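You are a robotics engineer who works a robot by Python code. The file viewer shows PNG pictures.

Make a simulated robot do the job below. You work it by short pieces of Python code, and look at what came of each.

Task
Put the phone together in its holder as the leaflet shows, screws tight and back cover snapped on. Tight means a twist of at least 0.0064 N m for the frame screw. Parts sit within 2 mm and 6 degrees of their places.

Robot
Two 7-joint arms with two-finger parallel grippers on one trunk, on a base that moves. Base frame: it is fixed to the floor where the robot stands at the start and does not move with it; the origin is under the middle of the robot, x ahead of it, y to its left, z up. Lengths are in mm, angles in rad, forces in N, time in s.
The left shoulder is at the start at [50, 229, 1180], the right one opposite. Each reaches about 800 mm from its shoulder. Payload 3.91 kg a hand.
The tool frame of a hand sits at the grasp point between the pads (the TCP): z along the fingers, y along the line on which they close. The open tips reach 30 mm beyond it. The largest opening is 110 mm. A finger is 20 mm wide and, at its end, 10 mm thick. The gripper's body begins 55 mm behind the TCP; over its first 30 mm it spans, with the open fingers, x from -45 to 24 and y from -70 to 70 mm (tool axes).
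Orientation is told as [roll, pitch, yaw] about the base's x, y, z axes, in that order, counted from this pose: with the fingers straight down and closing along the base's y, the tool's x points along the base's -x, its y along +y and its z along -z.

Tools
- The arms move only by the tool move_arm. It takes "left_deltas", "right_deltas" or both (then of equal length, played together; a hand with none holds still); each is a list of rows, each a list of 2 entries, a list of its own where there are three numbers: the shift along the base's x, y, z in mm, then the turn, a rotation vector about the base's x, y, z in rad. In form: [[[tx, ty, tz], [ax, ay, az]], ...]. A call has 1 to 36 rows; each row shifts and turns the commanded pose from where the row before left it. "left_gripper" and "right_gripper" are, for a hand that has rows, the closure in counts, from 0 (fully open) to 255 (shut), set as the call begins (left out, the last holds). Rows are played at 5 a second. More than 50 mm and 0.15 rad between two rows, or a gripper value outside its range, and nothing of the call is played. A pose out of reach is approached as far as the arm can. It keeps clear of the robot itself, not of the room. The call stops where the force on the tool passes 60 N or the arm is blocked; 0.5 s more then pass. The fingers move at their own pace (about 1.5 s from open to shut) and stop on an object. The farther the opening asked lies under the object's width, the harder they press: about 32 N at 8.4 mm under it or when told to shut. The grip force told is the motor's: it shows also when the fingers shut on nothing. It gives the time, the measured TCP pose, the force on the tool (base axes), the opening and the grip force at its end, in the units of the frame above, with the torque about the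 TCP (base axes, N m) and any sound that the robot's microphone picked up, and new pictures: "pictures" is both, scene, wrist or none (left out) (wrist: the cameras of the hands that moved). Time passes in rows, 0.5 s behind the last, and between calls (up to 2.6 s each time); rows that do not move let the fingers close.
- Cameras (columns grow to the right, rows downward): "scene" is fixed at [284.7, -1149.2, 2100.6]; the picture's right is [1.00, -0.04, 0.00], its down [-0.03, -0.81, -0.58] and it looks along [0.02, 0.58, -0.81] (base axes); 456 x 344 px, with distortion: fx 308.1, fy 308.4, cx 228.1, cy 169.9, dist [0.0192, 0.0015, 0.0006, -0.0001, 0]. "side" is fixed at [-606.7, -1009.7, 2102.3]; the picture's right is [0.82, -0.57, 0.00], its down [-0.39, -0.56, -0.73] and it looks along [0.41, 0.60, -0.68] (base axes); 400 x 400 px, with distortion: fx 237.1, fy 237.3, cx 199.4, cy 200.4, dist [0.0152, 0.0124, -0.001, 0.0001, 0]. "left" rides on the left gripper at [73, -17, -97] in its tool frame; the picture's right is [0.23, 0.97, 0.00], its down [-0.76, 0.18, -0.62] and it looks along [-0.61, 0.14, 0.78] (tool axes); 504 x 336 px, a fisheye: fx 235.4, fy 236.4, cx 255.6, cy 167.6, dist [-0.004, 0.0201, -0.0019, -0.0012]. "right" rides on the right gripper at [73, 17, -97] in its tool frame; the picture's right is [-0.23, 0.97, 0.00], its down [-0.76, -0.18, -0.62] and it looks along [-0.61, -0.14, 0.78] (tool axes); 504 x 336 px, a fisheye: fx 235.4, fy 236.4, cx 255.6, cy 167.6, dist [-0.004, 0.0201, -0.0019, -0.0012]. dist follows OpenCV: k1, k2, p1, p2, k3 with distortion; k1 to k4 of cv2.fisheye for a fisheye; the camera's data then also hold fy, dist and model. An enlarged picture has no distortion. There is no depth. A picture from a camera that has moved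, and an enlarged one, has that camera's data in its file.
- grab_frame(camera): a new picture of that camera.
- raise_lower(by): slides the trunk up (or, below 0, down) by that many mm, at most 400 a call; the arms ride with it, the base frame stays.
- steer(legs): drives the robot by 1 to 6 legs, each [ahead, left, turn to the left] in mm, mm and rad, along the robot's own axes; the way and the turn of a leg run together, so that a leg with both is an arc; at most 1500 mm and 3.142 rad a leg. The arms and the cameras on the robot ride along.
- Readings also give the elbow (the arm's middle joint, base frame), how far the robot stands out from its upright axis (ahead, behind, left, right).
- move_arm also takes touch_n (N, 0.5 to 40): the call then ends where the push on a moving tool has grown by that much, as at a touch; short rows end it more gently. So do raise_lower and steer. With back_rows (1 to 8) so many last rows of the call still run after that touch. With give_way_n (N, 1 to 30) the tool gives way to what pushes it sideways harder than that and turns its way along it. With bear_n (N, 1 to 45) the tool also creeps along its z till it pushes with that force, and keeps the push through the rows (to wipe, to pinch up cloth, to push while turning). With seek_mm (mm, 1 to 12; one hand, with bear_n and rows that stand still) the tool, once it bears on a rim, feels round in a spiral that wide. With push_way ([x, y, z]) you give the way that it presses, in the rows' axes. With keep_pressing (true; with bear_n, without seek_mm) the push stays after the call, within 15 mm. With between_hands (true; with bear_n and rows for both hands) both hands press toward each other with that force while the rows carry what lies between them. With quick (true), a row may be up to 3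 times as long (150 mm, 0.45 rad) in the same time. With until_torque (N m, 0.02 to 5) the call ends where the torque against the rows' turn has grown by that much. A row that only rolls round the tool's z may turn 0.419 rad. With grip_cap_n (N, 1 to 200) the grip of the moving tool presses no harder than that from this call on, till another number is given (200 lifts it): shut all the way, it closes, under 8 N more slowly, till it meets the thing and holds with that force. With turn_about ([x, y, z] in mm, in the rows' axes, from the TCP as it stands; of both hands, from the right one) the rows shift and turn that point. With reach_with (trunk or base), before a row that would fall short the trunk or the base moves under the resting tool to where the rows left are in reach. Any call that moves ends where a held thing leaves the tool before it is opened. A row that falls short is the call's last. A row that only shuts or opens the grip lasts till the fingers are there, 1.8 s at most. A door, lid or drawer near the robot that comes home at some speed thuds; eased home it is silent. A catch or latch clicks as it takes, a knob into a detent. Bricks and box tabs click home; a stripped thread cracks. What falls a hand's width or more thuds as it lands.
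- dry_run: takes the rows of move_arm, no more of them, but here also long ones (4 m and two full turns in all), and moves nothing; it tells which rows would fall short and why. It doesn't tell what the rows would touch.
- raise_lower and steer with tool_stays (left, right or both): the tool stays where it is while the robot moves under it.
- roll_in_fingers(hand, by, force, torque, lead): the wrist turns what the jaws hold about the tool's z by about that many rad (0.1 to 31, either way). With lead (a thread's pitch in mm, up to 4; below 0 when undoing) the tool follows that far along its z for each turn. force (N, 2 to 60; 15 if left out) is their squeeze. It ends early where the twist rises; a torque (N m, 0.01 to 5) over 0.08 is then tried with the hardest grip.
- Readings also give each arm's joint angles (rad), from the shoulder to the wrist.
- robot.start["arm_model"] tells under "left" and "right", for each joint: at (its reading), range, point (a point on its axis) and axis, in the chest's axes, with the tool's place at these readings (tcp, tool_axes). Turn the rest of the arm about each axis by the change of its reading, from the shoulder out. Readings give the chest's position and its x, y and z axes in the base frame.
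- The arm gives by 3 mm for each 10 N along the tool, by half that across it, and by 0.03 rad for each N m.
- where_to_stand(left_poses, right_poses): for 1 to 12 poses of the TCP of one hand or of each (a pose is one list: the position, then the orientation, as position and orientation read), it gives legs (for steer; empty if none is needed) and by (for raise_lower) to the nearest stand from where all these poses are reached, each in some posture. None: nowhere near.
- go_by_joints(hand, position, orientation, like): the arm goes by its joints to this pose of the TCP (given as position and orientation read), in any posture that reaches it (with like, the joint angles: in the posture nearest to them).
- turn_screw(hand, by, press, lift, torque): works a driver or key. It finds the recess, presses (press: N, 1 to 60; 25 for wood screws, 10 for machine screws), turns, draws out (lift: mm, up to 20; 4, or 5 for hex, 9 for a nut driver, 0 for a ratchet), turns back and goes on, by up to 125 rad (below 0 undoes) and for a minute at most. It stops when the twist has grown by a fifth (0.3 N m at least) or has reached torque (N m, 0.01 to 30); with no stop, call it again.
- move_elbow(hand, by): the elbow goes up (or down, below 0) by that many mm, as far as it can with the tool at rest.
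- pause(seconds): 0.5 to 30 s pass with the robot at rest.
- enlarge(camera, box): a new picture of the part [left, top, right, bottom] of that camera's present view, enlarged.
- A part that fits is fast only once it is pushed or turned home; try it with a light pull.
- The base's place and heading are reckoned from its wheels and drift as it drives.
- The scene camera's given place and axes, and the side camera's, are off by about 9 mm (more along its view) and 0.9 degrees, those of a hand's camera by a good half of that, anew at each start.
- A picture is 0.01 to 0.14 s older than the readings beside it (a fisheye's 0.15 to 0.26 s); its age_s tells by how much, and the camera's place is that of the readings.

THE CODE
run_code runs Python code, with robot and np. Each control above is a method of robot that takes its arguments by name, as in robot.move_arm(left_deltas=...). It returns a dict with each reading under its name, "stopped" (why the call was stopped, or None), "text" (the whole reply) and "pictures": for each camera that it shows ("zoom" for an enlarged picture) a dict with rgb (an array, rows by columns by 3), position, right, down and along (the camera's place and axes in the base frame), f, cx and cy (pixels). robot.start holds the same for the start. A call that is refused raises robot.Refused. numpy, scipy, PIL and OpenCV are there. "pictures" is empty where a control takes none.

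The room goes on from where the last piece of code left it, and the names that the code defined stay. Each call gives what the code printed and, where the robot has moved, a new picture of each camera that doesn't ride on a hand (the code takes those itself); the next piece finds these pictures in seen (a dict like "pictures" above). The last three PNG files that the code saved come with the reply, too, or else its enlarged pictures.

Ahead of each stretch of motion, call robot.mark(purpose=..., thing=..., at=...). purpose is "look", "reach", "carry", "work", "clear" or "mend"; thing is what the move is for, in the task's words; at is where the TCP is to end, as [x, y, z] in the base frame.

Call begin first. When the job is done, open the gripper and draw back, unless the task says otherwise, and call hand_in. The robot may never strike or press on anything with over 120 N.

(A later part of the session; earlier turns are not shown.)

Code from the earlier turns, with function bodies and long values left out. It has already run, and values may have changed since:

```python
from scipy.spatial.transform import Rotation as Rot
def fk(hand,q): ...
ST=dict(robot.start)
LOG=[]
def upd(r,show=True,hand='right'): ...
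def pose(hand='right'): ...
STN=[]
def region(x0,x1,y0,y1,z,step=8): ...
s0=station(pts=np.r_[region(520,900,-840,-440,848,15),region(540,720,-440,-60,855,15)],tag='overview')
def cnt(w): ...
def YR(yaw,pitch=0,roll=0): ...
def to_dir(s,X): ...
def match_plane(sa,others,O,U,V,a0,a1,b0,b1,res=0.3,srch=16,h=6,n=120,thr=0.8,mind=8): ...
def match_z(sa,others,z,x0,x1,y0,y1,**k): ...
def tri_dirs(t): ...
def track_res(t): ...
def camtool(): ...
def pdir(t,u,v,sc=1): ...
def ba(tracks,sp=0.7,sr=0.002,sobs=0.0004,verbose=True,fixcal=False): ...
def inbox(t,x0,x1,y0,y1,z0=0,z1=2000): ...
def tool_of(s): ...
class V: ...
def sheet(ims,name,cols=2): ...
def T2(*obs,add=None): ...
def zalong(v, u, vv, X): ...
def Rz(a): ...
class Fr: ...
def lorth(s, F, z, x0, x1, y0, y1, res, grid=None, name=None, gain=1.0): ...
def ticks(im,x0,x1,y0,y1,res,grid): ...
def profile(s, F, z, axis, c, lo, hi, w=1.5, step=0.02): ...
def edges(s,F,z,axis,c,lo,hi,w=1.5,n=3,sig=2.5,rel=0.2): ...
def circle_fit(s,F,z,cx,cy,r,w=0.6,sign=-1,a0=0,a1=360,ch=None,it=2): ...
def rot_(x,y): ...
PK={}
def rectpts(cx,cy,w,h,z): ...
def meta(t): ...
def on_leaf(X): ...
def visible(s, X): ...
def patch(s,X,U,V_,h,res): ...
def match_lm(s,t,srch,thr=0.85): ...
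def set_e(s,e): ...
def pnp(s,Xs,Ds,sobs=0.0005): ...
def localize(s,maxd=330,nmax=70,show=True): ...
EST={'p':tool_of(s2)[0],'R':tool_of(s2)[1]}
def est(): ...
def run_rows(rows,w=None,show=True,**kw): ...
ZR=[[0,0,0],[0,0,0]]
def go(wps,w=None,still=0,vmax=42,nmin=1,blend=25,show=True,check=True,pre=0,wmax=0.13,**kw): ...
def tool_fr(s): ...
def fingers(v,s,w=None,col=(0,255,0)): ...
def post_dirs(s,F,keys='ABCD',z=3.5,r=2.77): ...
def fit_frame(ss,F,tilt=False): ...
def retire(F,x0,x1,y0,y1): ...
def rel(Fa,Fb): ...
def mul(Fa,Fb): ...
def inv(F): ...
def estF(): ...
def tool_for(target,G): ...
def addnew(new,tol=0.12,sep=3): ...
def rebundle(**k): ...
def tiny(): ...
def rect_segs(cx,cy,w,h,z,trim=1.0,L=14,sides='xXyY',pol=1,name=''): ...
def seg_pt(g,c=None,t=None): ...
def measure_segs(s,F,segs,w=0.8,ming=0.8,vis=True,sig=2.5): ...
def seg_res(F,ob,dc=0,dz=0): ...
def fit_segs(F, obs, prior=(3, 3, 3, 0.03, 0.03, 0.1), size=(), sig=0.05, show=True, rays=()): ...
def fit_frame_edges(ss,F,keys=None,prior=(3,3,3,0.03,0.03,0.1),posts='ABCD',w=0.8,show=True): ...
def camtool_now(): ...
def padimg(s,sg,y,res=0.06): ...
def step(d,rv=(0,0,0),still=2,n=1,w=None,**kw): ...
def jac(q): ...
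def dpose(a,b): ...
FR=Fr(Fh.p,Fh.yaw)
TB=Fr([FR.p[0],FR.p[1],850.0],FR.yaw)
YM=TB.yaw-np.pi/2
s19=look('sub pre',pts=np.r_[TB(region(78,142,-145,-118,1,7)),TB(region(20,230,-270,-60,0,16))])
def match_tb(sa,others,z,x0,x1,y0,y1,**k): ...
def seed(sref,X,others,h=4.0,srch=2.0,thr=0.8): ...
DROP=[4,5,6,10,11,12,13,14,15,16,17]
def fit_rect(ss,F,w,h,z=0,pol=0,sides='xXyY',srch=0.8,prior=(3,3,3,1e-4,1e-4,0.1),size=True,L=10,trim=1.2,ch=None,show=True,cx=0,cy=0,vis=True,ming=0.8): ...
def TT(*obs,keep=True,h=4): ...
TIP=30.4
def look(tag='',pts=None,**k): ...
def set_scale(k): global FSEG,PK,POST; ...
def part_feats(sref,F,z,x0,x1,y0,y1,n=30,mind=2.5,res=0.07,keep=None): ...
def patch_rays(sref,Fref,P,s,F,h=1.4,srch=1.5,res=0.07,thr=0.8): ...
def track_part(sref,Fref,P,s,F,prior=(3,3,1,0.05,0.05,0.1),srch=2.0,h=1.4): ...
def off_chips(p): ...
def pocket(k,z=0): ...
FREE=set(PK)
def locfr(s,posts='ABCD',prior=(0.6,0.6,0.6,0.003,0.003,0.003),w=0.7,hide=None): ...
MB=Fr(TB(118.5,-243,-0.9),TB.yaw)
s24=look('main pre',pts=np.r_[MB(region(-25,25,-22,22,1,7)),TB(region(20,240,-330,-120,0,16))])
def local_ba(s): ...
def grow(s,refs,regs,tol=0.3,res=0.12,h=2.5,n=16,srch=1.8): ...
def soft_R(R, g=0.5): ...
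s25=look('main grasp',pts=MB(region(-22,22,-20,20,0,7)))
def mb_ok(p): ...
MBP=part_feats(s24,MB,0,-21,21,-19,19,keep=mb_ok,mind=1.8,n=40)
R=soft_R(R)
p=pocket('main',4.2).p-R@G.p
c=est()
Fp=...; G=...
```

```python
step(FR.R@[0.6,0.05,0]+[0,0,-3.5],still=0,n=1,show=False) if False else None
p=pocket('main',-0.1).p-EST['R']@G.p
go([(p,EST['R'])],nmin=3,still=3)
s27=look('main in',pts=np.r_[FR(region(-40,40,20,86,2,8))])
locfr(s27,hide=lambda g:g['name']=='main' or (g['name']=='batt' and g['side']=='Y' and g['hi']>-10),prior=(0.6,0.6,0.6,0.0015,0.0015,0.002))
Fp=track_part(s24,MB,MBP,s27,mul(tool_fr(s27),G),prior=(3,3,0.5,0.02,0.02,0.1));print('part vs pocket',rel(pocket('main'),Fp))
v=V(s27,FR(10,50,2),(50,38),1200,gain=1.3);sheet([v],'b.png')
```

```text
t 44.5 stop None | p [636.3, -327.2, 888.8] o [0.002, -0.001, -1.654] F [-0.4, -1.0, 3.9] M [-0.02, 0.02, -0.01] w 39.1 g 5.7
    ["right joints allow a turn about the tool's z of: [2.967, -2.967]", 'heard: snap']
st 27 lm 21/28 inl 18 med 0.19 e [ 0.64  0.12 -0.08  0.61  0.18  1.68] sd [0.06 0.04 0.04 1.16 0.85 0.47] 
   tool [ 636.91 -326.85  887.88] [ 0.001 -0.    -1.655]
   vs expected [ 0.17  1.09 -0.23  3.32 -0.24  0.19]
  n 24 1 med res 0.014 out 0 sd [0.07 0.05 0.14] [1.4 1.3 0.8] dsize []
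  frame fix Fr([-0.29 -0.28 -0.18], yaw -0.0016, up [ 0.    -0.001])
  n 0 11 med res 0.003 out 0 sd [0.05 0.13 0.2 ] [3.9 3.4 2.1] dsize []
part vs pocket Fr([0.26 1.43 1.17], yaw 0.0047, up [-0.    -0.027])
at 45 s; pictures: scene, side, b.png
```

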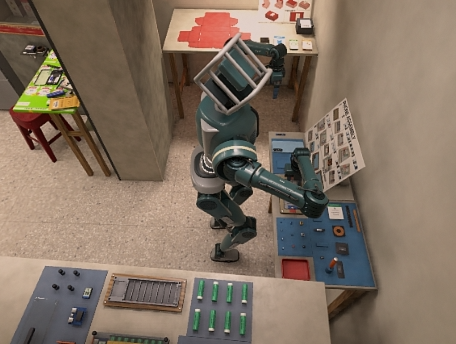

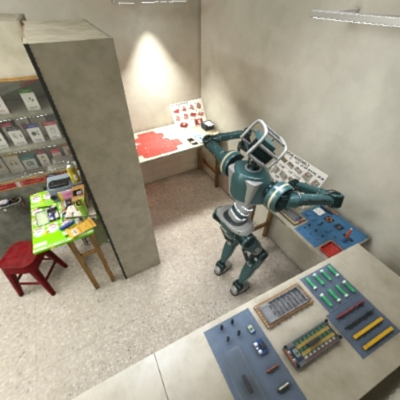

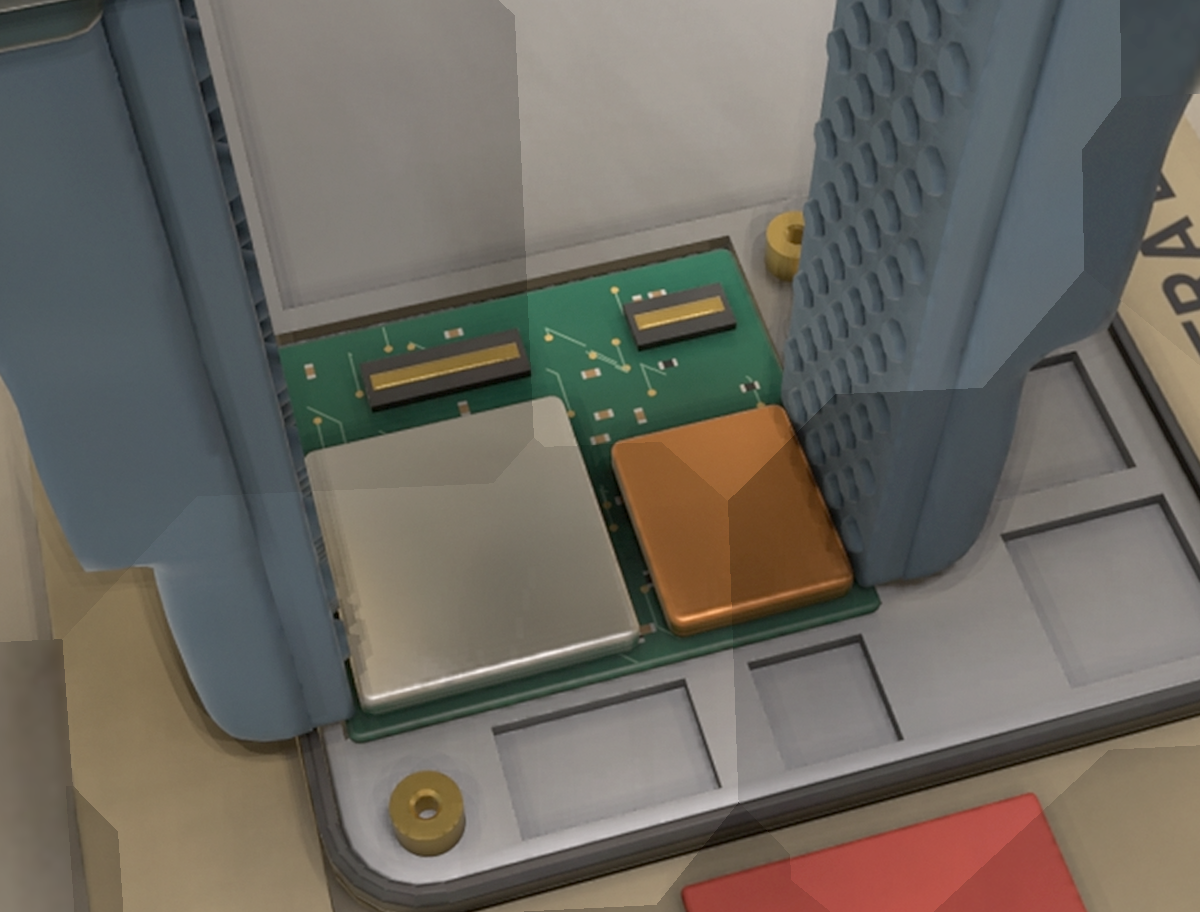

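```python
robot.mark(purpose='work',thing='main board',at=(EST['p']+FR.R@[-0.2,-1.3,0]).round(1).tolist())
step(FR.R@[-0.2,-1.3,-0.1],n=2,still=3)
s28=look('main in',pts=np.r_[FR(region(-40,40,20,86,2,8))])
locfr(s28,hide=lambda g:g['name']=='main' or (g['name']=='batt' and g['side']=='Y' and g['hi']>-10),prior=(0.6,0.6,0.6,0.0015,0.0015,0.002))
Fp=track_part(s24,MB,MBP,s28,pocket('main'),prior=(3,3,0.5,0.02,0.02,0.1));print('part vs pocket',rel(pocket('main'),Fp))
v=V(s28,FR(10,50,2),(50,38),1200,gain=1.3);sheet([v],'b.png')
```

```text
t 45.6 stop None | p [636.0, -327.1, 888.8] o [0.002, 0.0, -1.654] F [1.5, -0.1, 2.8] M [0.02, -0.02, 0.02] w 38.9 g 5.1
    ["right joints allow a turn about the tool's z of: [2.967, -2.967]"]
st 28 lm 20/28 inl 18 med 0.24 e [ 0.76  0.19 -0.03  0.17  0.64  2.15] sd [0.07 0.04 0.04 1.17 0.85 0.48] 
   tool [ 636.73 -326.71  887.95] [ 0.002  0.    -1.655]
   vs expected [-0.09  1.11  0.03  1.06 -0.82 -1.57]
  n 24 1 med res 0.014 out 0 sd [0.07 0.05 0.14] [1.4 1.3 0.8] dsize []
  frame fix Fr([-0.16 -0.26 -0.14], yaw -0.0006, up [ 0.001 -0.001])
  n 0 11 med res 0.002 out 0 sd [0.05 0.13 0.2 ] [3.9 3.4 2.1] dsize []
part vs pocket Fr([0.02 1.73 1.51], yaw 0.0033, up [-0.003 -0.032])
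at 46 s; pictures: scene, side, b.png
```

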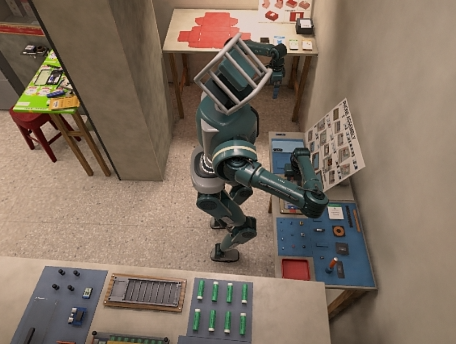

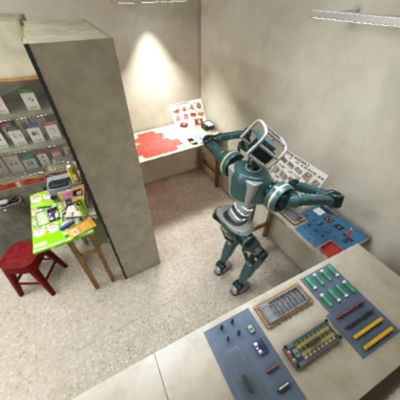

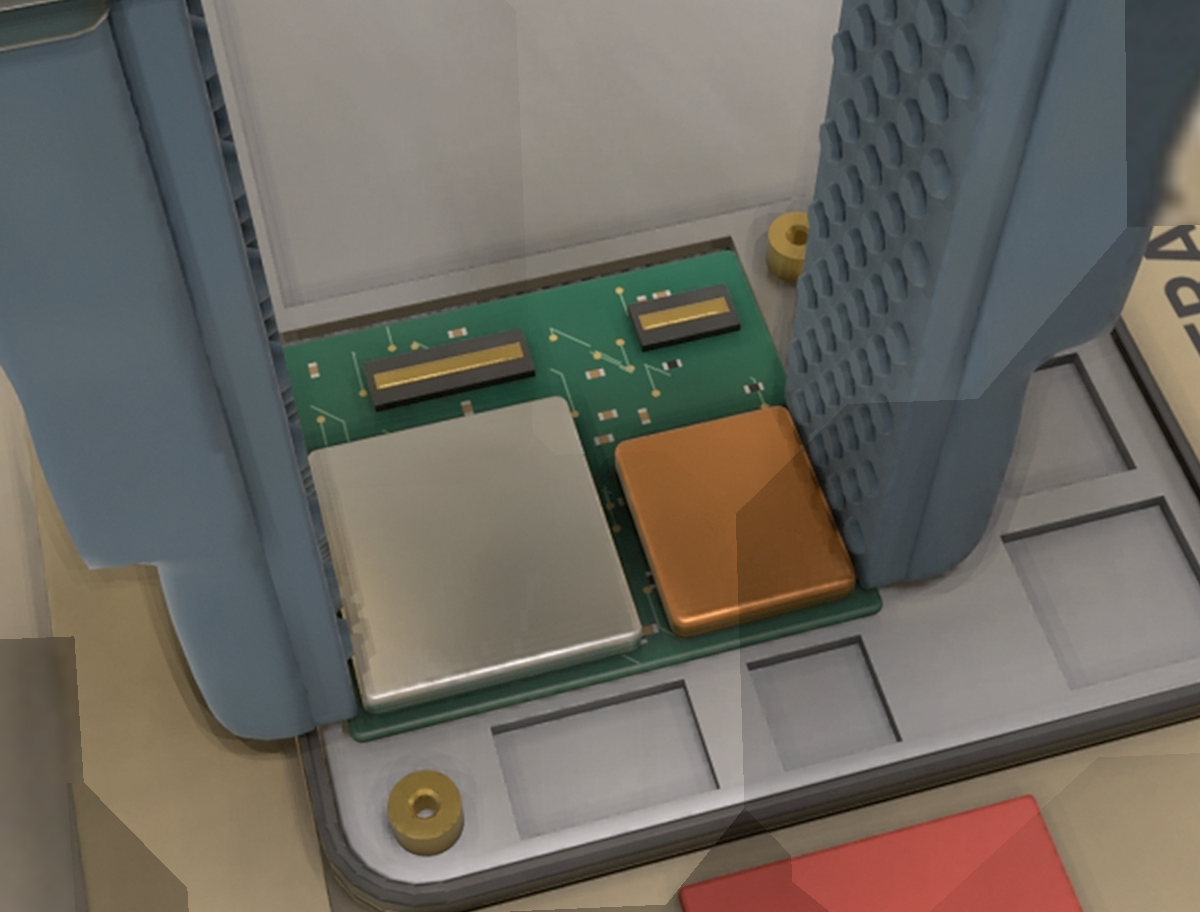

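```python
for s in STN[7:]:
    if s['id'] in DROP and s['id']<11: continue
    L=[l for l in LOG if l['time_s']==s['full']['t']][-1]
    p,R,_=fk('right',s['q']);pw=np.array([295.0,-219,L['chest position'][2]])+Rz(0.0083)@p
    print(s['id'],s['tag'][:12].ljust(12),'true',tool_of(s)[0].round(2),'fk-true',(pw-tool_of(s)[0]).round(1),'read-true',(s['tcp'][0]-tool_of(s)[0]).round(1),'q',s['q'],'chest',L['chest position'],'F',L['right_force'])
```

```text
7 after pause  true [ 645.12 -201.28  876.46] fk-true [ 0.7 -1.1  0.7] read-true [ 0.8 -0.   2.3] q [1.559, 0.192, -1.918, 1.836, -1.676, 1.237, -1.386] chest [295.5, -218.1, 1177.9] F [1.9, -0.2, 0.1]
8 frame over h true [ 620.51 -388.35  887.08] fk-true [1.2 0.4 0.5] read-true [1.3 0.5 1.7] q [1.592, 0.85, -1.993, 2.251, -1.827, 1.248, -0.038] chest [294.2, -218.3, 1180.7] F [1.1, -0.5, -1.7]
9 frame low    true [ 618.57 -385.21  884.89] fk-true [1.  1.2 1.3] read-true [0.8 1.5 0.9] q [1.585, 0.836, -1.991, 2.253, -1.833, 1.25, -0.024] chest [294.1, -218.4, 1180.7] F [0.2, -2.5, 2.8]
11 frame aligne true [ 618.49 -385.62  885.6 ] fk-true [0.2 0.8 1.1] read-true [0.9 1.5 2.2] q [1.585, 0.841, -1.99, 2.257, -1.833, 1.251, -0.016] chest [294.3, -218.3, 1180.7] F [-0.6, 0.2, -1.1]
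12 frame aligne true [ 617.68 -385.7   885.24] fk-true [0.1 1.  1.2] read-true [0.  0.6 1.1] q [1.583, 0.846, -1.991, 2.264, -1.843, 1.246, -0.016] chest [294.3, -218.3, 1180.7] F [0.5, -0.8, -1.4]
13 frame rest   true [ 617.69 -385.64  885.26] fk-true [0.1 0.9 1.2] read-true [-0.1  0.6  1. ] q [1.583, 0.846, -1.991, 2.264, -1.843, 1.246, -0.016] chest [294.3, -218.3, 1180.7] F [-0.2, 0.1, -0.8]
14 frame aligne true [ 617.68 -385.62  885.26] fk-true [0.1 0.9 1.2] read-true [-0.1  0.6  1. ] q [1.583, 0.846, -1.991, 2.264, -1.843, 1.246, -0.016] chest [294.3, -218.3, 1180.7] F [0.3, 0.6, -1.0]
15 frame aligne true [ 618.36 -384.74  885.14] fk-true [0.2 0.8 0.6] read-true [0.6 0.8 0.5] q [1.581, 0.841, -1.99, 2.258, -1.84, 1.246, -0.017] chest [294.2, -218.3, 1180.7] F [-0.9, -0.8, -0.3]
16 frame aligne true [ 618.38 -384.8   885.91] fk-true [0.1 0.9 1.1] read-true [0.8 0.9 0.2] q [1.583, 0.843, -1.988, 2.262, -1.841, 1.248, -0.016] chest [294.3, -218.3, 1180.7] F [0.5, -0.5, -0.6]
17 frame aligne true [ 617.76 -385.55  885.17] fk-true [0.3 0.8 0.8] read-true [-0.5  1.7  2. ] q [1.581, 0.846, -1.99, 2.262, -1.843, 1.246, -0.017] chest [294.3, -218.2, 1180.7] F [0.3, -0.3, 0.6]
18 frame releas true [ 617.58 -385.37  885.2 ] fk-true [0.1 0.9 0.8] read-true [-0.3  1.5  2. ] q [1.581, 0.845, -1.99, 2.262, -1.841, 1.246, -0.017] chest [294.2, -218.3, 1180.7] F [0.3, 0.1, 0.6]
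19 sub pre      true [ 712.71 -532.73  889.19] fk-true [-0.6  1.7  1.5] read-true [-1.4  0.3  2.6] q [1.618, 1.129, -1.958, 1.901, -1.669, 1.236, -0.693] chest [294.2, -218.2, 1180.8] F [-0.6, -0.6, 0.6]
20 sub grasp    true [ 708.92 -531.9   881.85] fk-true [-0.2  1.8  1.6] read-true [-1.4  1.5  2.6] q [1.611, 1.119, -1.984, 1.901, -1.684, 1.215, -0.679] chest [295.1, -218.4, 1183.6] F [0.2, 0.0, -0.8]
21 sub gripped  true [ 708.59 -533.17  881.82] fk-true [-0.3  1.4  0.8] read-true [-1.1  1.6  1.6] q [1.609, 1.122, -1.984, 1.899, -1.684, 1.215, -0.682] chest [295.1, -218.4, 1183.6] F [-0.7, 0.6, 0.2]
22 sub over     true [ 610.18 -467.56  893.35] fk-true [0.8 1.7 0.2] read-true [-0.4  1.6 -0. ] q [1.574, 1.182, -1.979, 2.314, -1.852, 1.255, -0.295] chest [295.2, -218.3, 1183.7] F [0.1, 0.6, -0.2]
23 sub in       true [ 610.94 -468.18  887.19] fk-true [0.3 2.  1.2] read-true [-0.   2.   1.1] q [1.562, 1.169, -1.984, 2.299, -1.855, 1.253, -0.295] chest [295.1, -218.3, 1184.0] F [0.4, 0.2, 1.1]
24 main pre     true [ 717.5  -626.73  885.94] fk-true [-0.8  1.6  1.2] read-true [-0.9  1.4  0.6] q [1.585, 1.272, -1.936, 1.742, -1.639, 1.229, -0.995] chest [294.0, -219.7, 1185.9] F [0.2, 0.2, 0.1]
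25 main grasp   true [ 717.87 -628.23  880.68] fk-true [-1.3  1.6  1.1] read-true [-1.8  2.   1.5] q [1.573, 1.269, -1.939, 1.733, -1.642, 1.215, -0.997] chest [294.0, -219.7, 1185.9] F [0.0, 0.2, 0.4]
26 main over    true [ 636.06 -327.94  894.36] fk-true [ 0.2  0.5 -1.5] read-true [-0.5  1.8  0.2] q [1.522, 0.644, -1.859, 2.142, -1.78, 1.33, 0.052] chest [293.9, -218.6, 1177.7] F [-0.4, -0.6, 0.6]
27 main in      true [ 637.13 -326.53  888.01] fk-true [ 0.2 -0.9  0.1] read-true [-0.8 -0.7  0.8] q [1.532, 0.634, -1.894, 2.129, -1.785, 1.299, 0.054] chest [294.7, -219.2, 1180.1] F [-0.4, -1.0, 3.9]
28 main in      true [ 636.85 -326.43  888.07] fk-true [-0.1 -0.7  0.3] read-true [-0.8 -0.7  0.7] q [1.532, 0.634, -1.894, 2.133, -1.789, 1.299, 0.058] chest [294.9, -219.1, 1180.1] F [1.5, -0.1, 2.8]
at 46 s; pictures: none, as the robot has not moved
```

```python
robot.mark(purpose='clear',thing='main board',at=EST['p'].round(1).tolist())
run_rows([ZR,ZR],w=44)
s29=look('main released',pts=np.r_[FR(region(-40,40,20,86,2,8))])
locfr(s29,hide=lambda g:g['name']=='main' or (g['name']=='batt' and g['side']=='Y' and g['hi']>-10),prior=(0.6,0.6,0.6,0.0015,0.0015,0.002))
Fp=track_part(s24,MB,MBP,s29,pocket('main'),prior=(3,3,0.5,0.02,0.02,0.1));print('part vs pocket',rel(pocket('main'),Fp))
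v=V(s29,FR(10,50,2),(50,38),1200,gain=1.3);sheet([v],'b.png')
```

```text
t 46.4 stop None | p [635.2, -327.3, 888.3] o [-0.001, -0.003, -1.654] F [-2.2, 0.0, 6.1] M [0.01, -0.06, 0.0] w 44.0 g 0.0
    ["right joints allow a turn about the tool's z of: [2.967, -2.967]", 'heard: snap']
st 29 lm 19/26 inl 17 med 0.15 e [-0.12  1.45 -1.43  0.52  0.63  2.08] sd [0.06 0.04 0.05 1.16 0.84 0.47] 
   tool [ 635.58 -326.72  887.58] [-0.001 -0.002 -1.653]
   vs expected [-1.27 -0.29 -0.48 -1.39  4.06  1.1 ]
  n 23 2 med res 0.023 out 0 sd [0.04 0.05 0.11] [1.3 1.2 0.6] dsize []
  frame fix Fr([ 0.03 -0.24 -0.17], yaw 0.0012, up [ 0.    -0.001])
  n 0 15 med res 0.008 out 0 sd [0.03 0.07 0.11] [3.4 2.9 2.1] dsize []
part vs pocket Fr([0.27 1.8  1.3 ], yaw 0.0020, up [ 0.   -0.04])
at 46 s; pictures: scene, side, b.png
```

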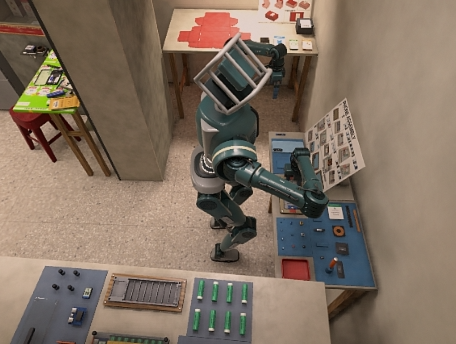

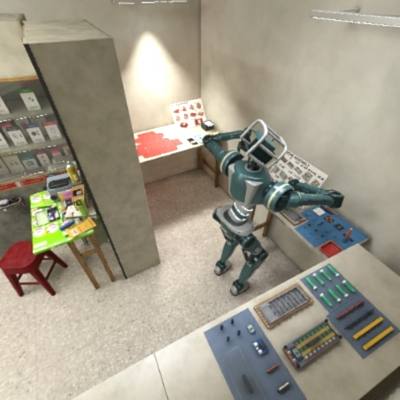

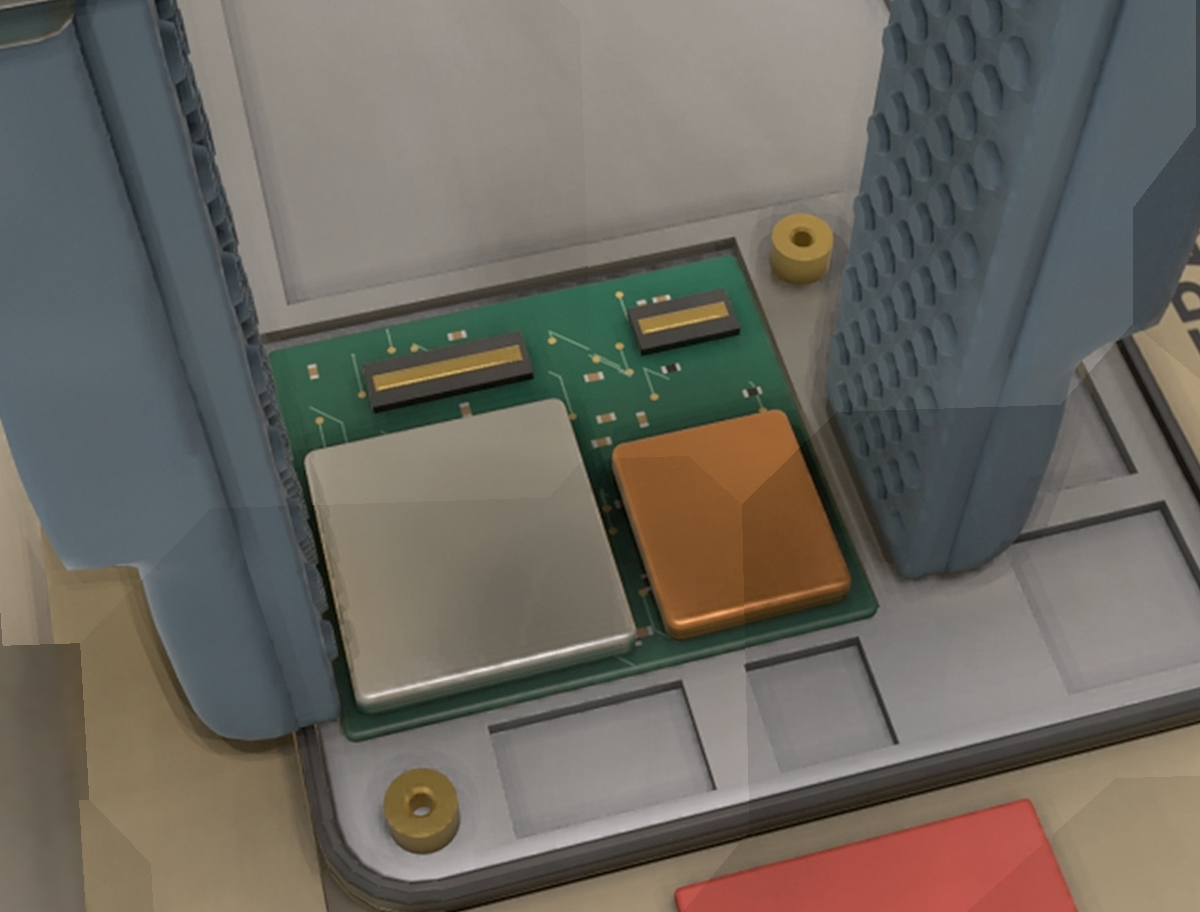

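```python
CL=[]
def run_rows(rows,w=None,show=True,**kw):
    if w is not None: kw['right_gripper']=int(round(cnt(w)))
    while rows:
        a=pose();r=upd(robot.move_arm(right_deltas=rows[:36],**kw),False);b=pose()
        CL.append(dict(rows=rows[:36],kw=kw,t=r['time_s'],stopped=r['stopped']))
        if show:
            ex=[l for l in r['text'].split('\n') if not l.startswith(('time_s','left','right','trunk','robot x','stands out','chest'))]
            print('t',r['time_s'],'p',r['right_position'],'o',r['right_orientation'],'F',r['right_force'],'M',r['right_moment'],'w',r['right_gripper_width'],'g',r['right_grip_force'],'chest',r['chest position'],r['stopped'] or '',ex or '')
        if r['stopped'] or any(k in kw for k in('bear_n','give_way_n','turn_about')):
            EST['p']=EST['p']+b[0]-a[0];EST['R']=b[1]@a[1].T@EST['R'];break
        for d,v in rows[:36]: EST['p']=EST['p']+d;EST['R']=Rot.from_rotvec(v).as_matrix()@EST['R']
        rows=rows[36:]
    return r
def hide_main(g): return g['name']=='main' or (g['name']=='batt' and g['side']=='Y' and g['hi']>-10)
def see_main(tag):
    global Fp
    s=look(tag,pts=np.r_[FR(region(-40,40,20,86,2,8))])
    locfr(s,hide=hide_main,prior=(0.6,0.6,0.6,0.0015,0.0015,0.002))
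    Fp=track_part(s24,MB,MBP,s,pocket('main',0.3),prior=(3,3,0.15,0.02,0.02,0.1));print('part vs pocket',rel(pocket('main'),Fp),'tips',pocket('main').inv(tool_fr(s)(0,0,TIP)))
    return s
robot.mark(purpose='mend',thing='main board',at=(EST['p']+[0,0,1]).round(1).tolist())
step([0,0,2.6],still=3)
s30=see_main('main eased');tiny()
```

```text
t 47.3 p [636.6, -326.7, 890.5] o [-0.001, -0.005, -1.656] F [-0.6, -0.4, 1.0] M [0.0, -0.01, -0.01] w 44.2 g 0.0 chest [295.0, -219.1, 1180.1]  
st 30 lm 18/25 inl 16 med 0.19 e [ 0.1   0.99 -0.25 -0.35 -0.2   3.  ] sd [0.07 0.04 0.05 1.18 0.87 0.48] 
   tool [ 635.6  -326.57  889.66] [-0.003 -0.004 -1.655]
   vs expected [-0.03 -0.1  -0.64 -0.38  1.5  -0.35]
  n 23 1 med res 0.029 out 0 sd [0.04 0.05 0.11] [1.3 1.3 0.6] dsize []
  frame fix Fr([ 0.02 -0.16 -0.07], yaw 0.0009, up [ 0.001 -0.001])
  n 0 15 med res 0.005 out 0 sd [0.03 0.06 0.09] [3.1 2.9 2. ] dsize []
part vs pocket Fr([0.21 1.58 0.95], yaw 0.0028, up [-0.001 -0.037]) tips [-1.282  8.951  2.752]
at 47 s; pictures: scene, side, t.png
```

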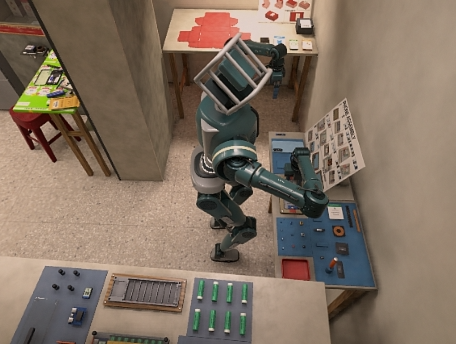

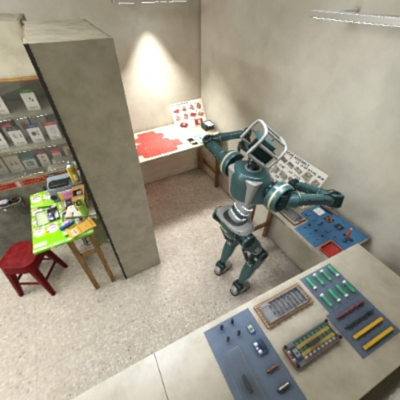

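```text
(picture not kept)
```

```python
step(FR.R@[1.6,0,-1.2],still=3)
s31=see_main('main regrip');tiny()
```

```text
t 48.2 p [636.2, -327.6, 889.0] o [-0.001, -0.005, -1.656] F [1.3, -1.3, 0.3] M [-0.02, 0.01, 0.02] w 44.2 g 0.0 chest [294.9, -219.2, 1180.1]  
st 31 lm 19/27 inl 17 med 0.45 e [ 0.54  1.49 -0.02 -1.94 -0.78  3.16] sd [0.06 0.04 0.04 1.15 0.82 0.46] 
   tool [ 636.6  -327.69  887.66] [-0.003 -0.003 -1.654]
   vs expected [-0.61 -1.15 -0.84  1.05  0.79  1.31]
  n 25 1 med res 0.030 out 0 sd [0.04 0.04 0.13] [1.4 1.2 0.5] dsize []
  frame fix Fr([ 0.06 -0.17 -0.  ], yaw 0.0011, up [-0. -0.])
  n 0 15 med res 0.006 out 0 sd [0.03 0.06 0.09] [3.2 2.9 2. ] dsize []
part vs pocket Fr([0.23 1.59 0.92], yaw 0.0026, up [ 0.001 -0.038]) tips [-0.213  7.934  0.695]
at 48 s; pictures: scene, side, t.png
```

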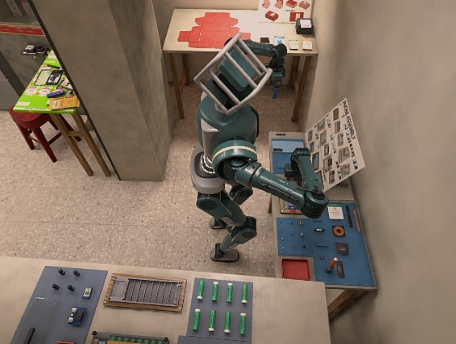

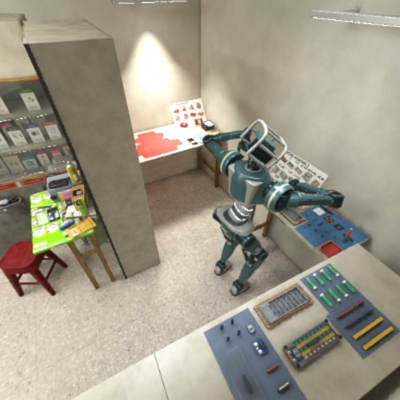

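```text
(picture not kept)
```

```python
step(FR.R@[0.4,0,1.1],still=3)
s32=see_main('main regrip');tiny()
```

```text
t 49.1 p [637.8, -327.4, 888.9] o [-0.001, -0.005, -1.656] F [-0.2, -0.4, -0.3] M [0.03, 0.02, 0.01] w 44.2 g 0.1 chest [295.0, -219.1, 1180.1]  
st 32 lm 19/26 inl 17 med 0.13 e [ 0.59  0.97 -0.64  0.52 -0.47  0.18] sd [0.06 0.04 0.04 1.16 0.82 0.47] 
   tool [ 637.68 -327.15  888.44] [-0.002 -0.004 -1.655]
   vs expected [ 0.65  0.41 -0.3  -0.21 -0.24  0.67]
  n 26 1 med res 0.022 out 0 sd [0.04 0.04 0.13] [1.4 1.2 0.5] dsize []
  frame fix Fr([ 0.03 -0.09  0.06], yaw 0.0008, up [-0.002 -0.001])
  n 0 15 med res 0.008 out 0 sd [0.03 0.06 0.09] [3.1 2.8 2. ] dsize []
part vs pocket Fr([0.24 1.56 0.86], yaw 0.0028, up [ 0.003 -0.038]) tips [0.825 8.475 1.355]
at 49 s; pictures: scene, side, t.png
```

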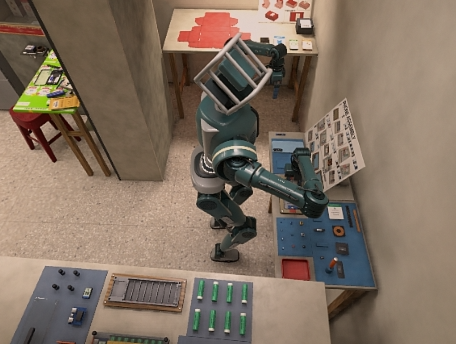

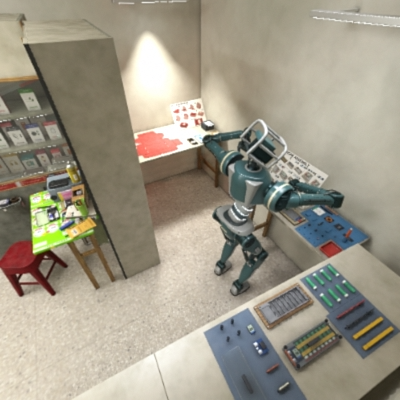

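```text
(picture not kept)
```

```python
run_rows([ZR],w=38.0)
step(FR.R@[-0.6,-2.0,0],n=2,still=3)
s33=see_main('main slid');sheet([V(s33,FR(10,50,2),(50,38),1000,gain=1.3)],'b.png')
```

```text
t 49.7 p [637.5, -327.4, 888.8] o [-0.003, -0.005, -1.656] F [-0.5, -0.8, -0.1] M [0.01, 0.02, -0.01] w 39.2 g 3.9 chest [294.9, -219.1, 1180.1]  
t 50.8 p [635.9, -328.0, 889.7] o [-0.001, -0.005, -1.656] F [1.6, -0.6, 1.3] M [0.01, -0.05, 0.05] w 39.2 g 3.6 chest [295.0, -219.1, 1180.1]  ['heard: pop']
st 33 lm 20/27 inl 18 med 0.19 e [ 0.52  0.73 -0.85 -1.68  1.26  2.71] sd [0.06 0.04 0.04 1.14 0.82 0.46] 
   tool [ 636.69 -328.05  889.33] [-0.002 -0.004 -1.654]
   vs expected [-0.29  0.94  1.02  0.75 -2.36  1.33]
  n 24 0 med res 0.017 out 0 sd [0.08 0.05 0.14] [1.4 1.3 0.9] dsize []
  frame fix Fr([-0.1  -0.15 -0.03], yaw -0.0009, up [ 0.001 -0.   ])
  n 0 12 med res 0.009 out 1 sd [0.04 0.1  0.14] [3.4 3.6 2.3] dsize []
part vs pocket Fr([-0.37 -0.09  0.72], yaw 0.0048, up [-0.002 -0.027]) tips [-0.021  7.581  2.412]
at 51 s; pictures: scene, side, b.png
```

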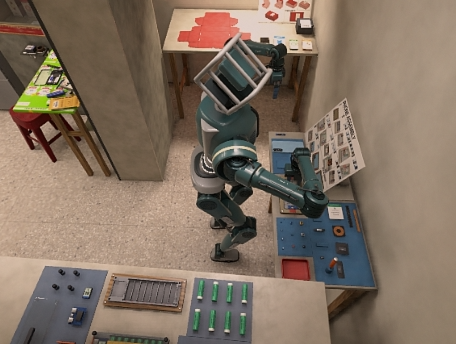

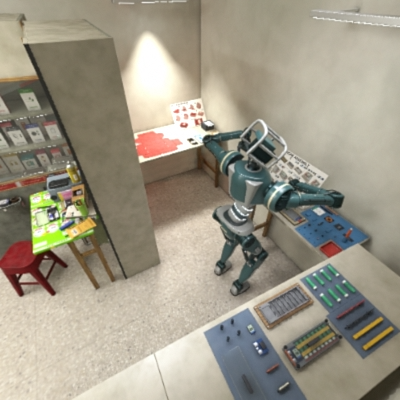

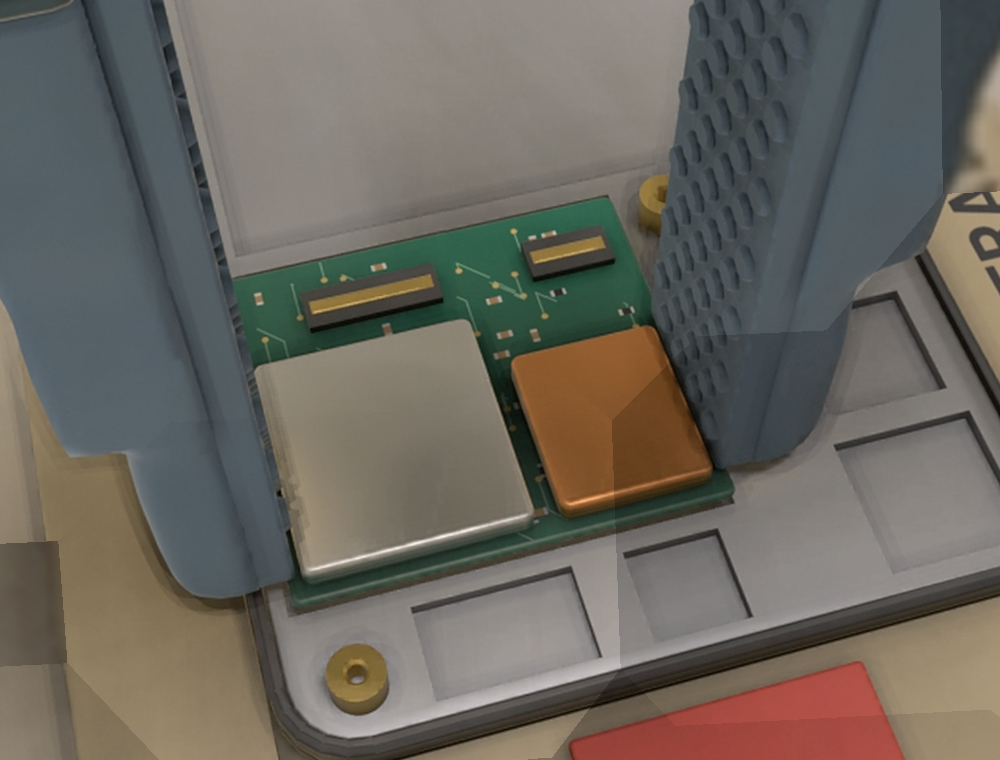

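```python
robot.mark(purpose='work',thing='main board',at=(EST['p']+[0,0,-1]).round(1).tolist())
step(FR.R@[0.3,0,-1.7],n=1,still=3)
s34=see_main('main pressed');sheet([V(s34,FR(10,50,2),(50,38),1000,gain=1.3)],'b.png')
```

```text
t 51.7 p [636.8, -329.7, 888.4] o [0.001, -0.005, -1.656] F [0.8, 0.1, 0.4] M [0.04, -0.05, -0.04] w 39.2 g 3.3 chest [295.0, -219.0, 1180.1]  
st 34 lm 21/28 inl 19 med 0.36 e [ 0.15  0.15 -0.11 -1.97  2.45  3.45] sd [0.06 0.04 0.04 1.11 0.79 0.43] 
   tool [ 636.77 -328.57  887.61] [-0.002 -0.004 -1.654]
   vs expected [-0.25 -0.67 -0.05  0.43  1.04 -0.98]
  n 24 1 med res 0.017 out 0 sd [0.07 0.05 0.14] [1.4 1.3 0.8] dsize []
  frame fix Fr([-0.14 -0.11 -0.02], yaw -0.0015, up [ 0.001 -0.001])
  n 0 12 med res 0.002 out 0 sd [0.04 0.08 0.12] [3.3 3.4 2. ] dsize []
part vs pocket Fr([0.04 0.13 0.47], yaw 0.0046, up [ 0.003 -0.02 ]) tips [0.108 7.035 0.661]
at 52 s; pictures: scene, side, b.png
```

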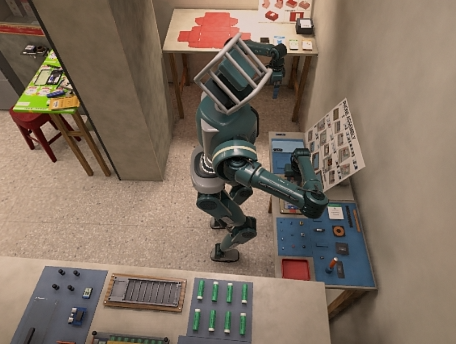

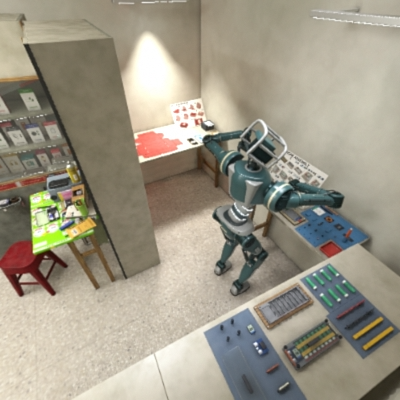

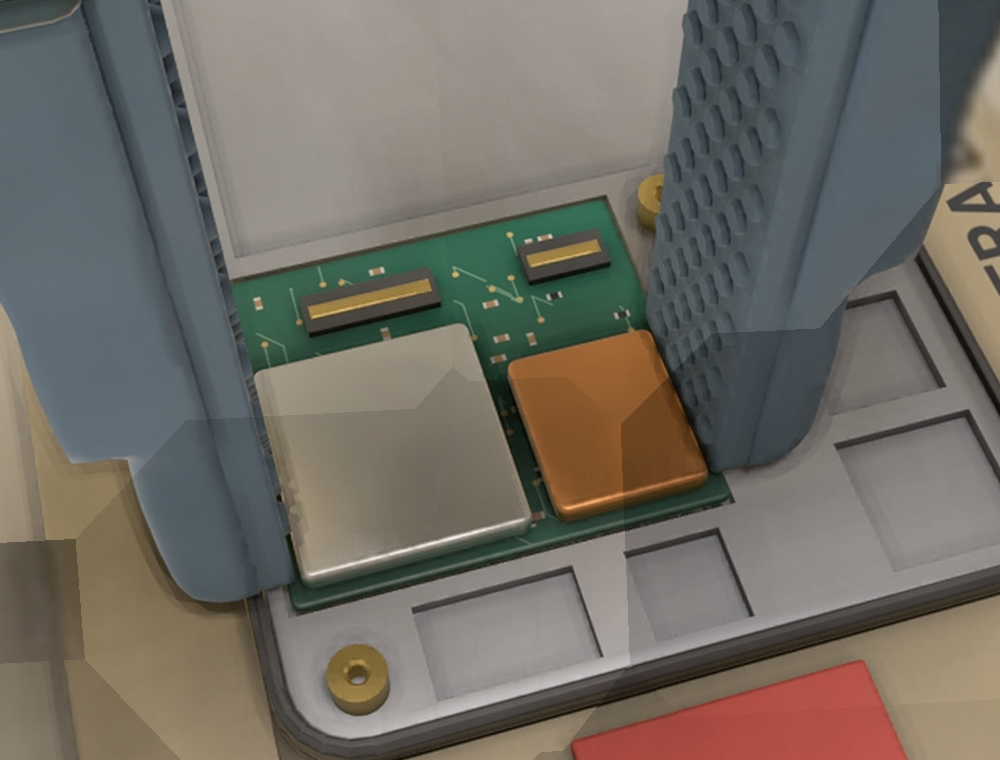

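```python
robot.mark(purpose='clear',thing='main board',at=(EST['p']+[0,0,4]).round(1).tolist())
run_rows([[[0,0,1],[0,0,0]],[[0,0,3],[0,0,0]],ZR,ZR],w=43)
s35=see_main('main released');sheet([V(s35,FR(10,50,2),(50,38),1000,gain=1.3)],'b.png')
```

```text
t 52.6 p [637.5, -328.7, 892.6] o [0.001, -0.005, -1.656] F [1.3, 0.5, -0.3] M [0.0, -0.01, -0.03] w 43.6 g 0.0 chest [295.0, -219.2, 1180.1]  
st 35 lm 21/26 inl 19 med 0.32 e [ 1.04  0.61 -0.23 -3.09  0.65  2.57] sd [0.06 0.04 0.04 1.12 0.82 0.44] 
   tool [ 637.07 -328.95  891.09] [-0.002 -0.003 -1.654]
   vs expected [ 0.25 -0.52 -0.52  1.34  0.34 -1.59]
  n 26 0 med res 0.023 out 0 sd [0.04 0.04 0.13] [1.4 1.2 0.5] dsize []
  frame fix Fr([ 0.01 -0.11 -0.  ], yaw 0.0003, up [ 0. -0.])
  n 0 15 med res 0.002 out 0 sd [0.03 0.05 0.09] [3.2 3.  1.9] dsize []
part vs pocket Fr([-0.03  0.38  0.23], yaw 0.0034, up [-0.001 -0.002]) tips [0.392 6.683 4.139]
at 53 s; pictures: scene, side, b.png
```

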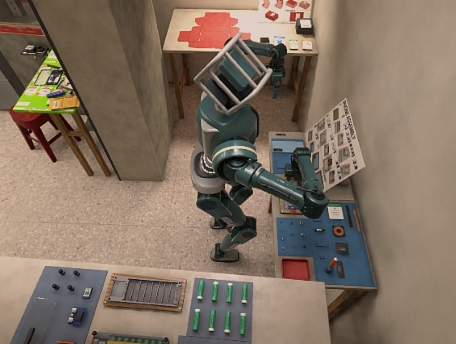

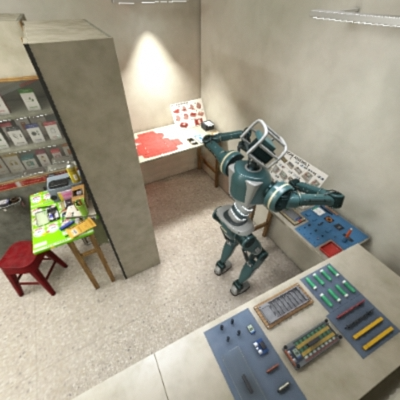

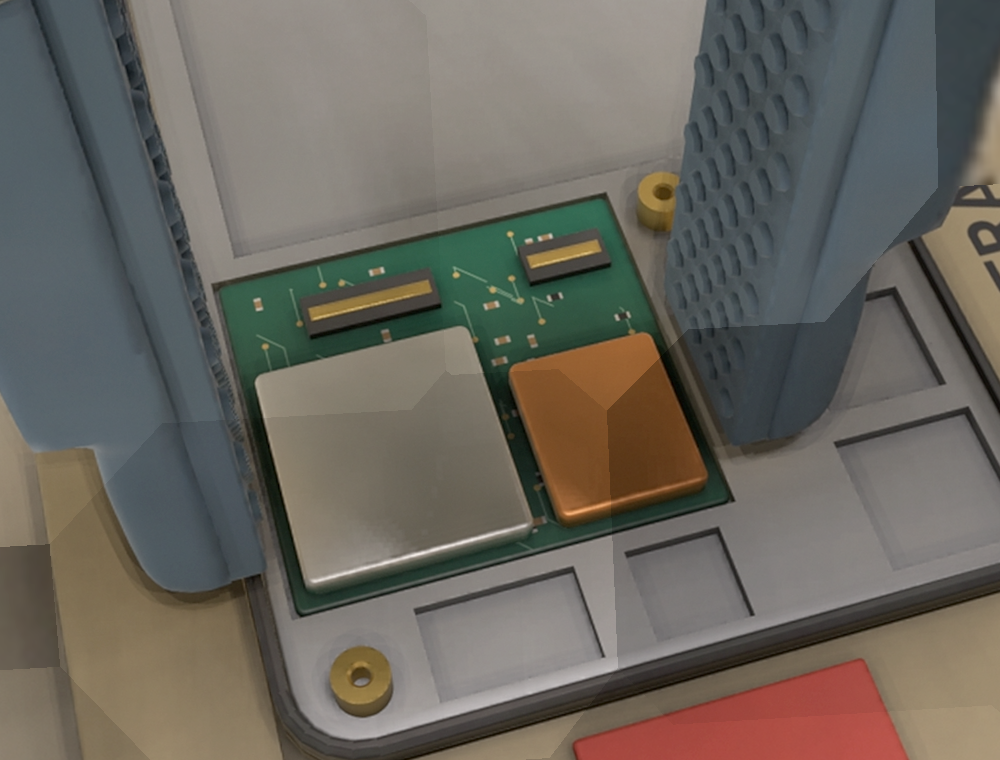

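```python
robot.mark(purpose='work',thing='main board',at=(EST['p']+[0,0,-2]).round(1).tolist())
run_rows([[(FR.R@[-1.5,-2,1]).tolist(),[0,0,0]],ZR],w=16)
step([0,0,-4.6],n=2,still=2)
```

```text
t 53.2 p [635.2, -329.8, 893.6] o [0.001, -0.005, -1.656] F [0.2, -0.4, 0.8] M [0.02, -0.04, 0.01] w 15.9 g 0.0 chest [294.9, -219.2, 1180.1]  
t 54.1 p [635.6, -329.9, 890.5] o [-0.001, -0.005, -1.656] F [-0.2, -0.9, 3.5] M [-0.02, 0.01, -0.02] w 15.9 g 0.1 chest [294.7, -219.2, 1180.2]  ['heard: snap']
at 54 s; pictures: scene, side
```

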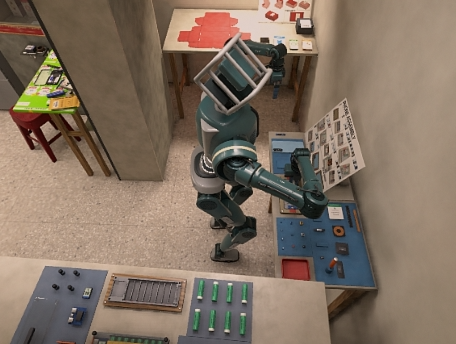

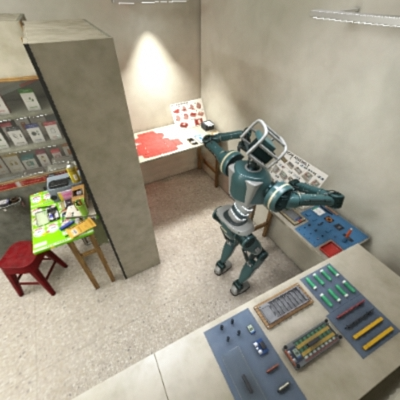

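```python
FREE.discard('main')
guess={'black':(35,-261),'silver':(35,-206),'gold':(35,-150),'front':(-10,-150),'motor':(-10,-261)}
ims=[]
for k,(x_,y_) in guess.items():
    ims+=[lorth(s,TB,1.5,x_-11,x_+11,y_-11,y_+11,0.08,5,gain=1.5) for s in(s0,s24,s25,s19)]
sheet(ims,'a.png',4)
```

```text
at 54 s; pictures: a.png
```

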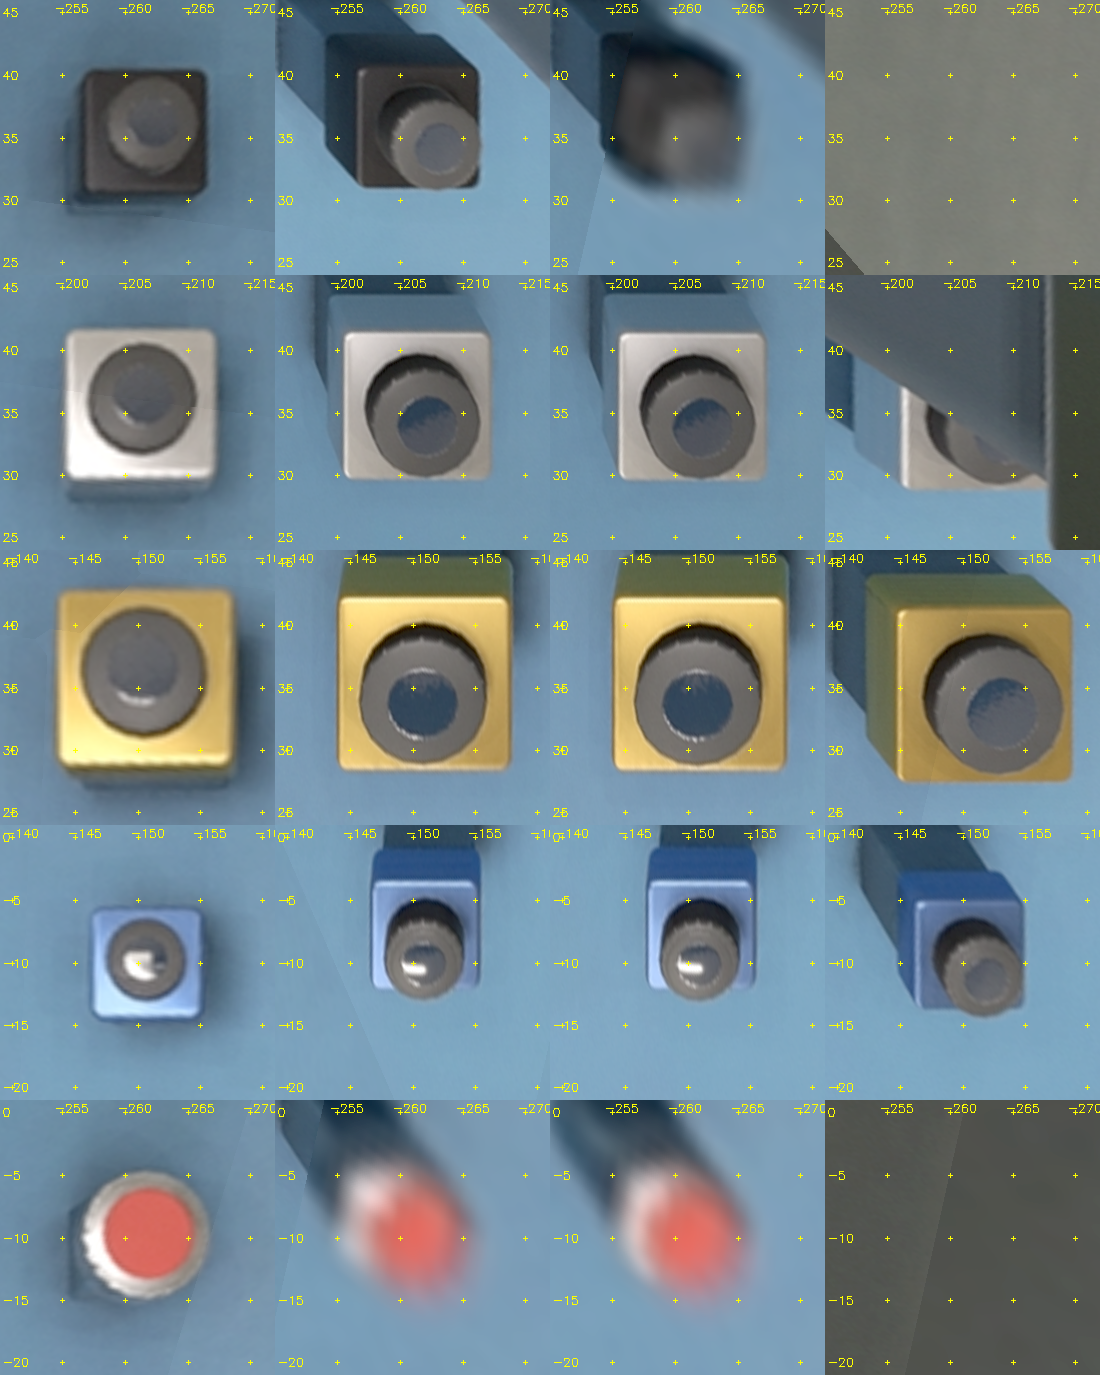

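```python
P_={}
for k,(x_,y_,z_,w_) in {'black':(35.6,-261.4,1.0,9.8),'silver':(35.6,-206.3,1.8,11.8),'gold':(35.6,-150.8,2.6,13.8),'front':(-10,-150.8,-0.7,8.8)}.items():
    F,w,h=fit_rect([s0,s24,s19] if k in('gold','front') else [s0,s24],Fr(TB(x_,y_,z_),TB.yaw),w_,w_,L=5,srch=0.7);P_[k]=(F,w,h);print(k,rel(TB,F),w,h)
print('stand tops');
for k in('black','silver','gold'):
    F,w,h=P_[k];print(k,[ (z,edges(s24,F,z,0,w/2,-3,3,1.5,n=2)) for z in(-4,-5)])
tiny()
```

```text
n 12 0 med res 0.013 out 2 sd [0.02 0.04 0.05] [0.1 0.1 9.5] dsize [0. 0.]
black Fr([  35.7  -261.63    1.38], yaw 0.0004, up [0. 0.]) 9.7 9.97
  n 16 0 med res 0.032 out 1 sd [0.02 0.02 0.04] [0.1 0.1 6.8] dsize [0. 0.]
silver Fr([  35.7  -206.26    1.69], yaw 0.0042, up [-0. -0.]) 11.73 11.73
  n 19 0 med res 0.037 out 1 sd [0.02 0.02 0.04] [0.1 0.1 5.4] dsize [-0.02  0.01]
gold Fr([  35.41 -150.74    3.13], yaw 0.0030, up [-0.  0.]) 13.69 13.72
  n 14 0 med res 0.035 out 2 sd [0.02 0.03 0.04] [ 0.1  0.1 10.9] dsize [-0.01 -0.01]
front Fr([  -9.71 -150.9    -0.48], yaw 0.0015, up [-0.  0.]) 8.42 8.99
stand tops
black [(-4, [(4.75, 1.5), (5.3, 0.4)]), (-5, [(4.03, 1.3), (5.46, 0.4)])]
silver [(-4, [(6.08, -5.2)]), (-5, [(5.38, -5.1)])]
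gold [(-4, [(5.39, -2.0), (8.29, -1.2)]), (-5, [(7.73, -2.3), (8.09, 0.6)])]
at 54 s; pictures: t.png
```

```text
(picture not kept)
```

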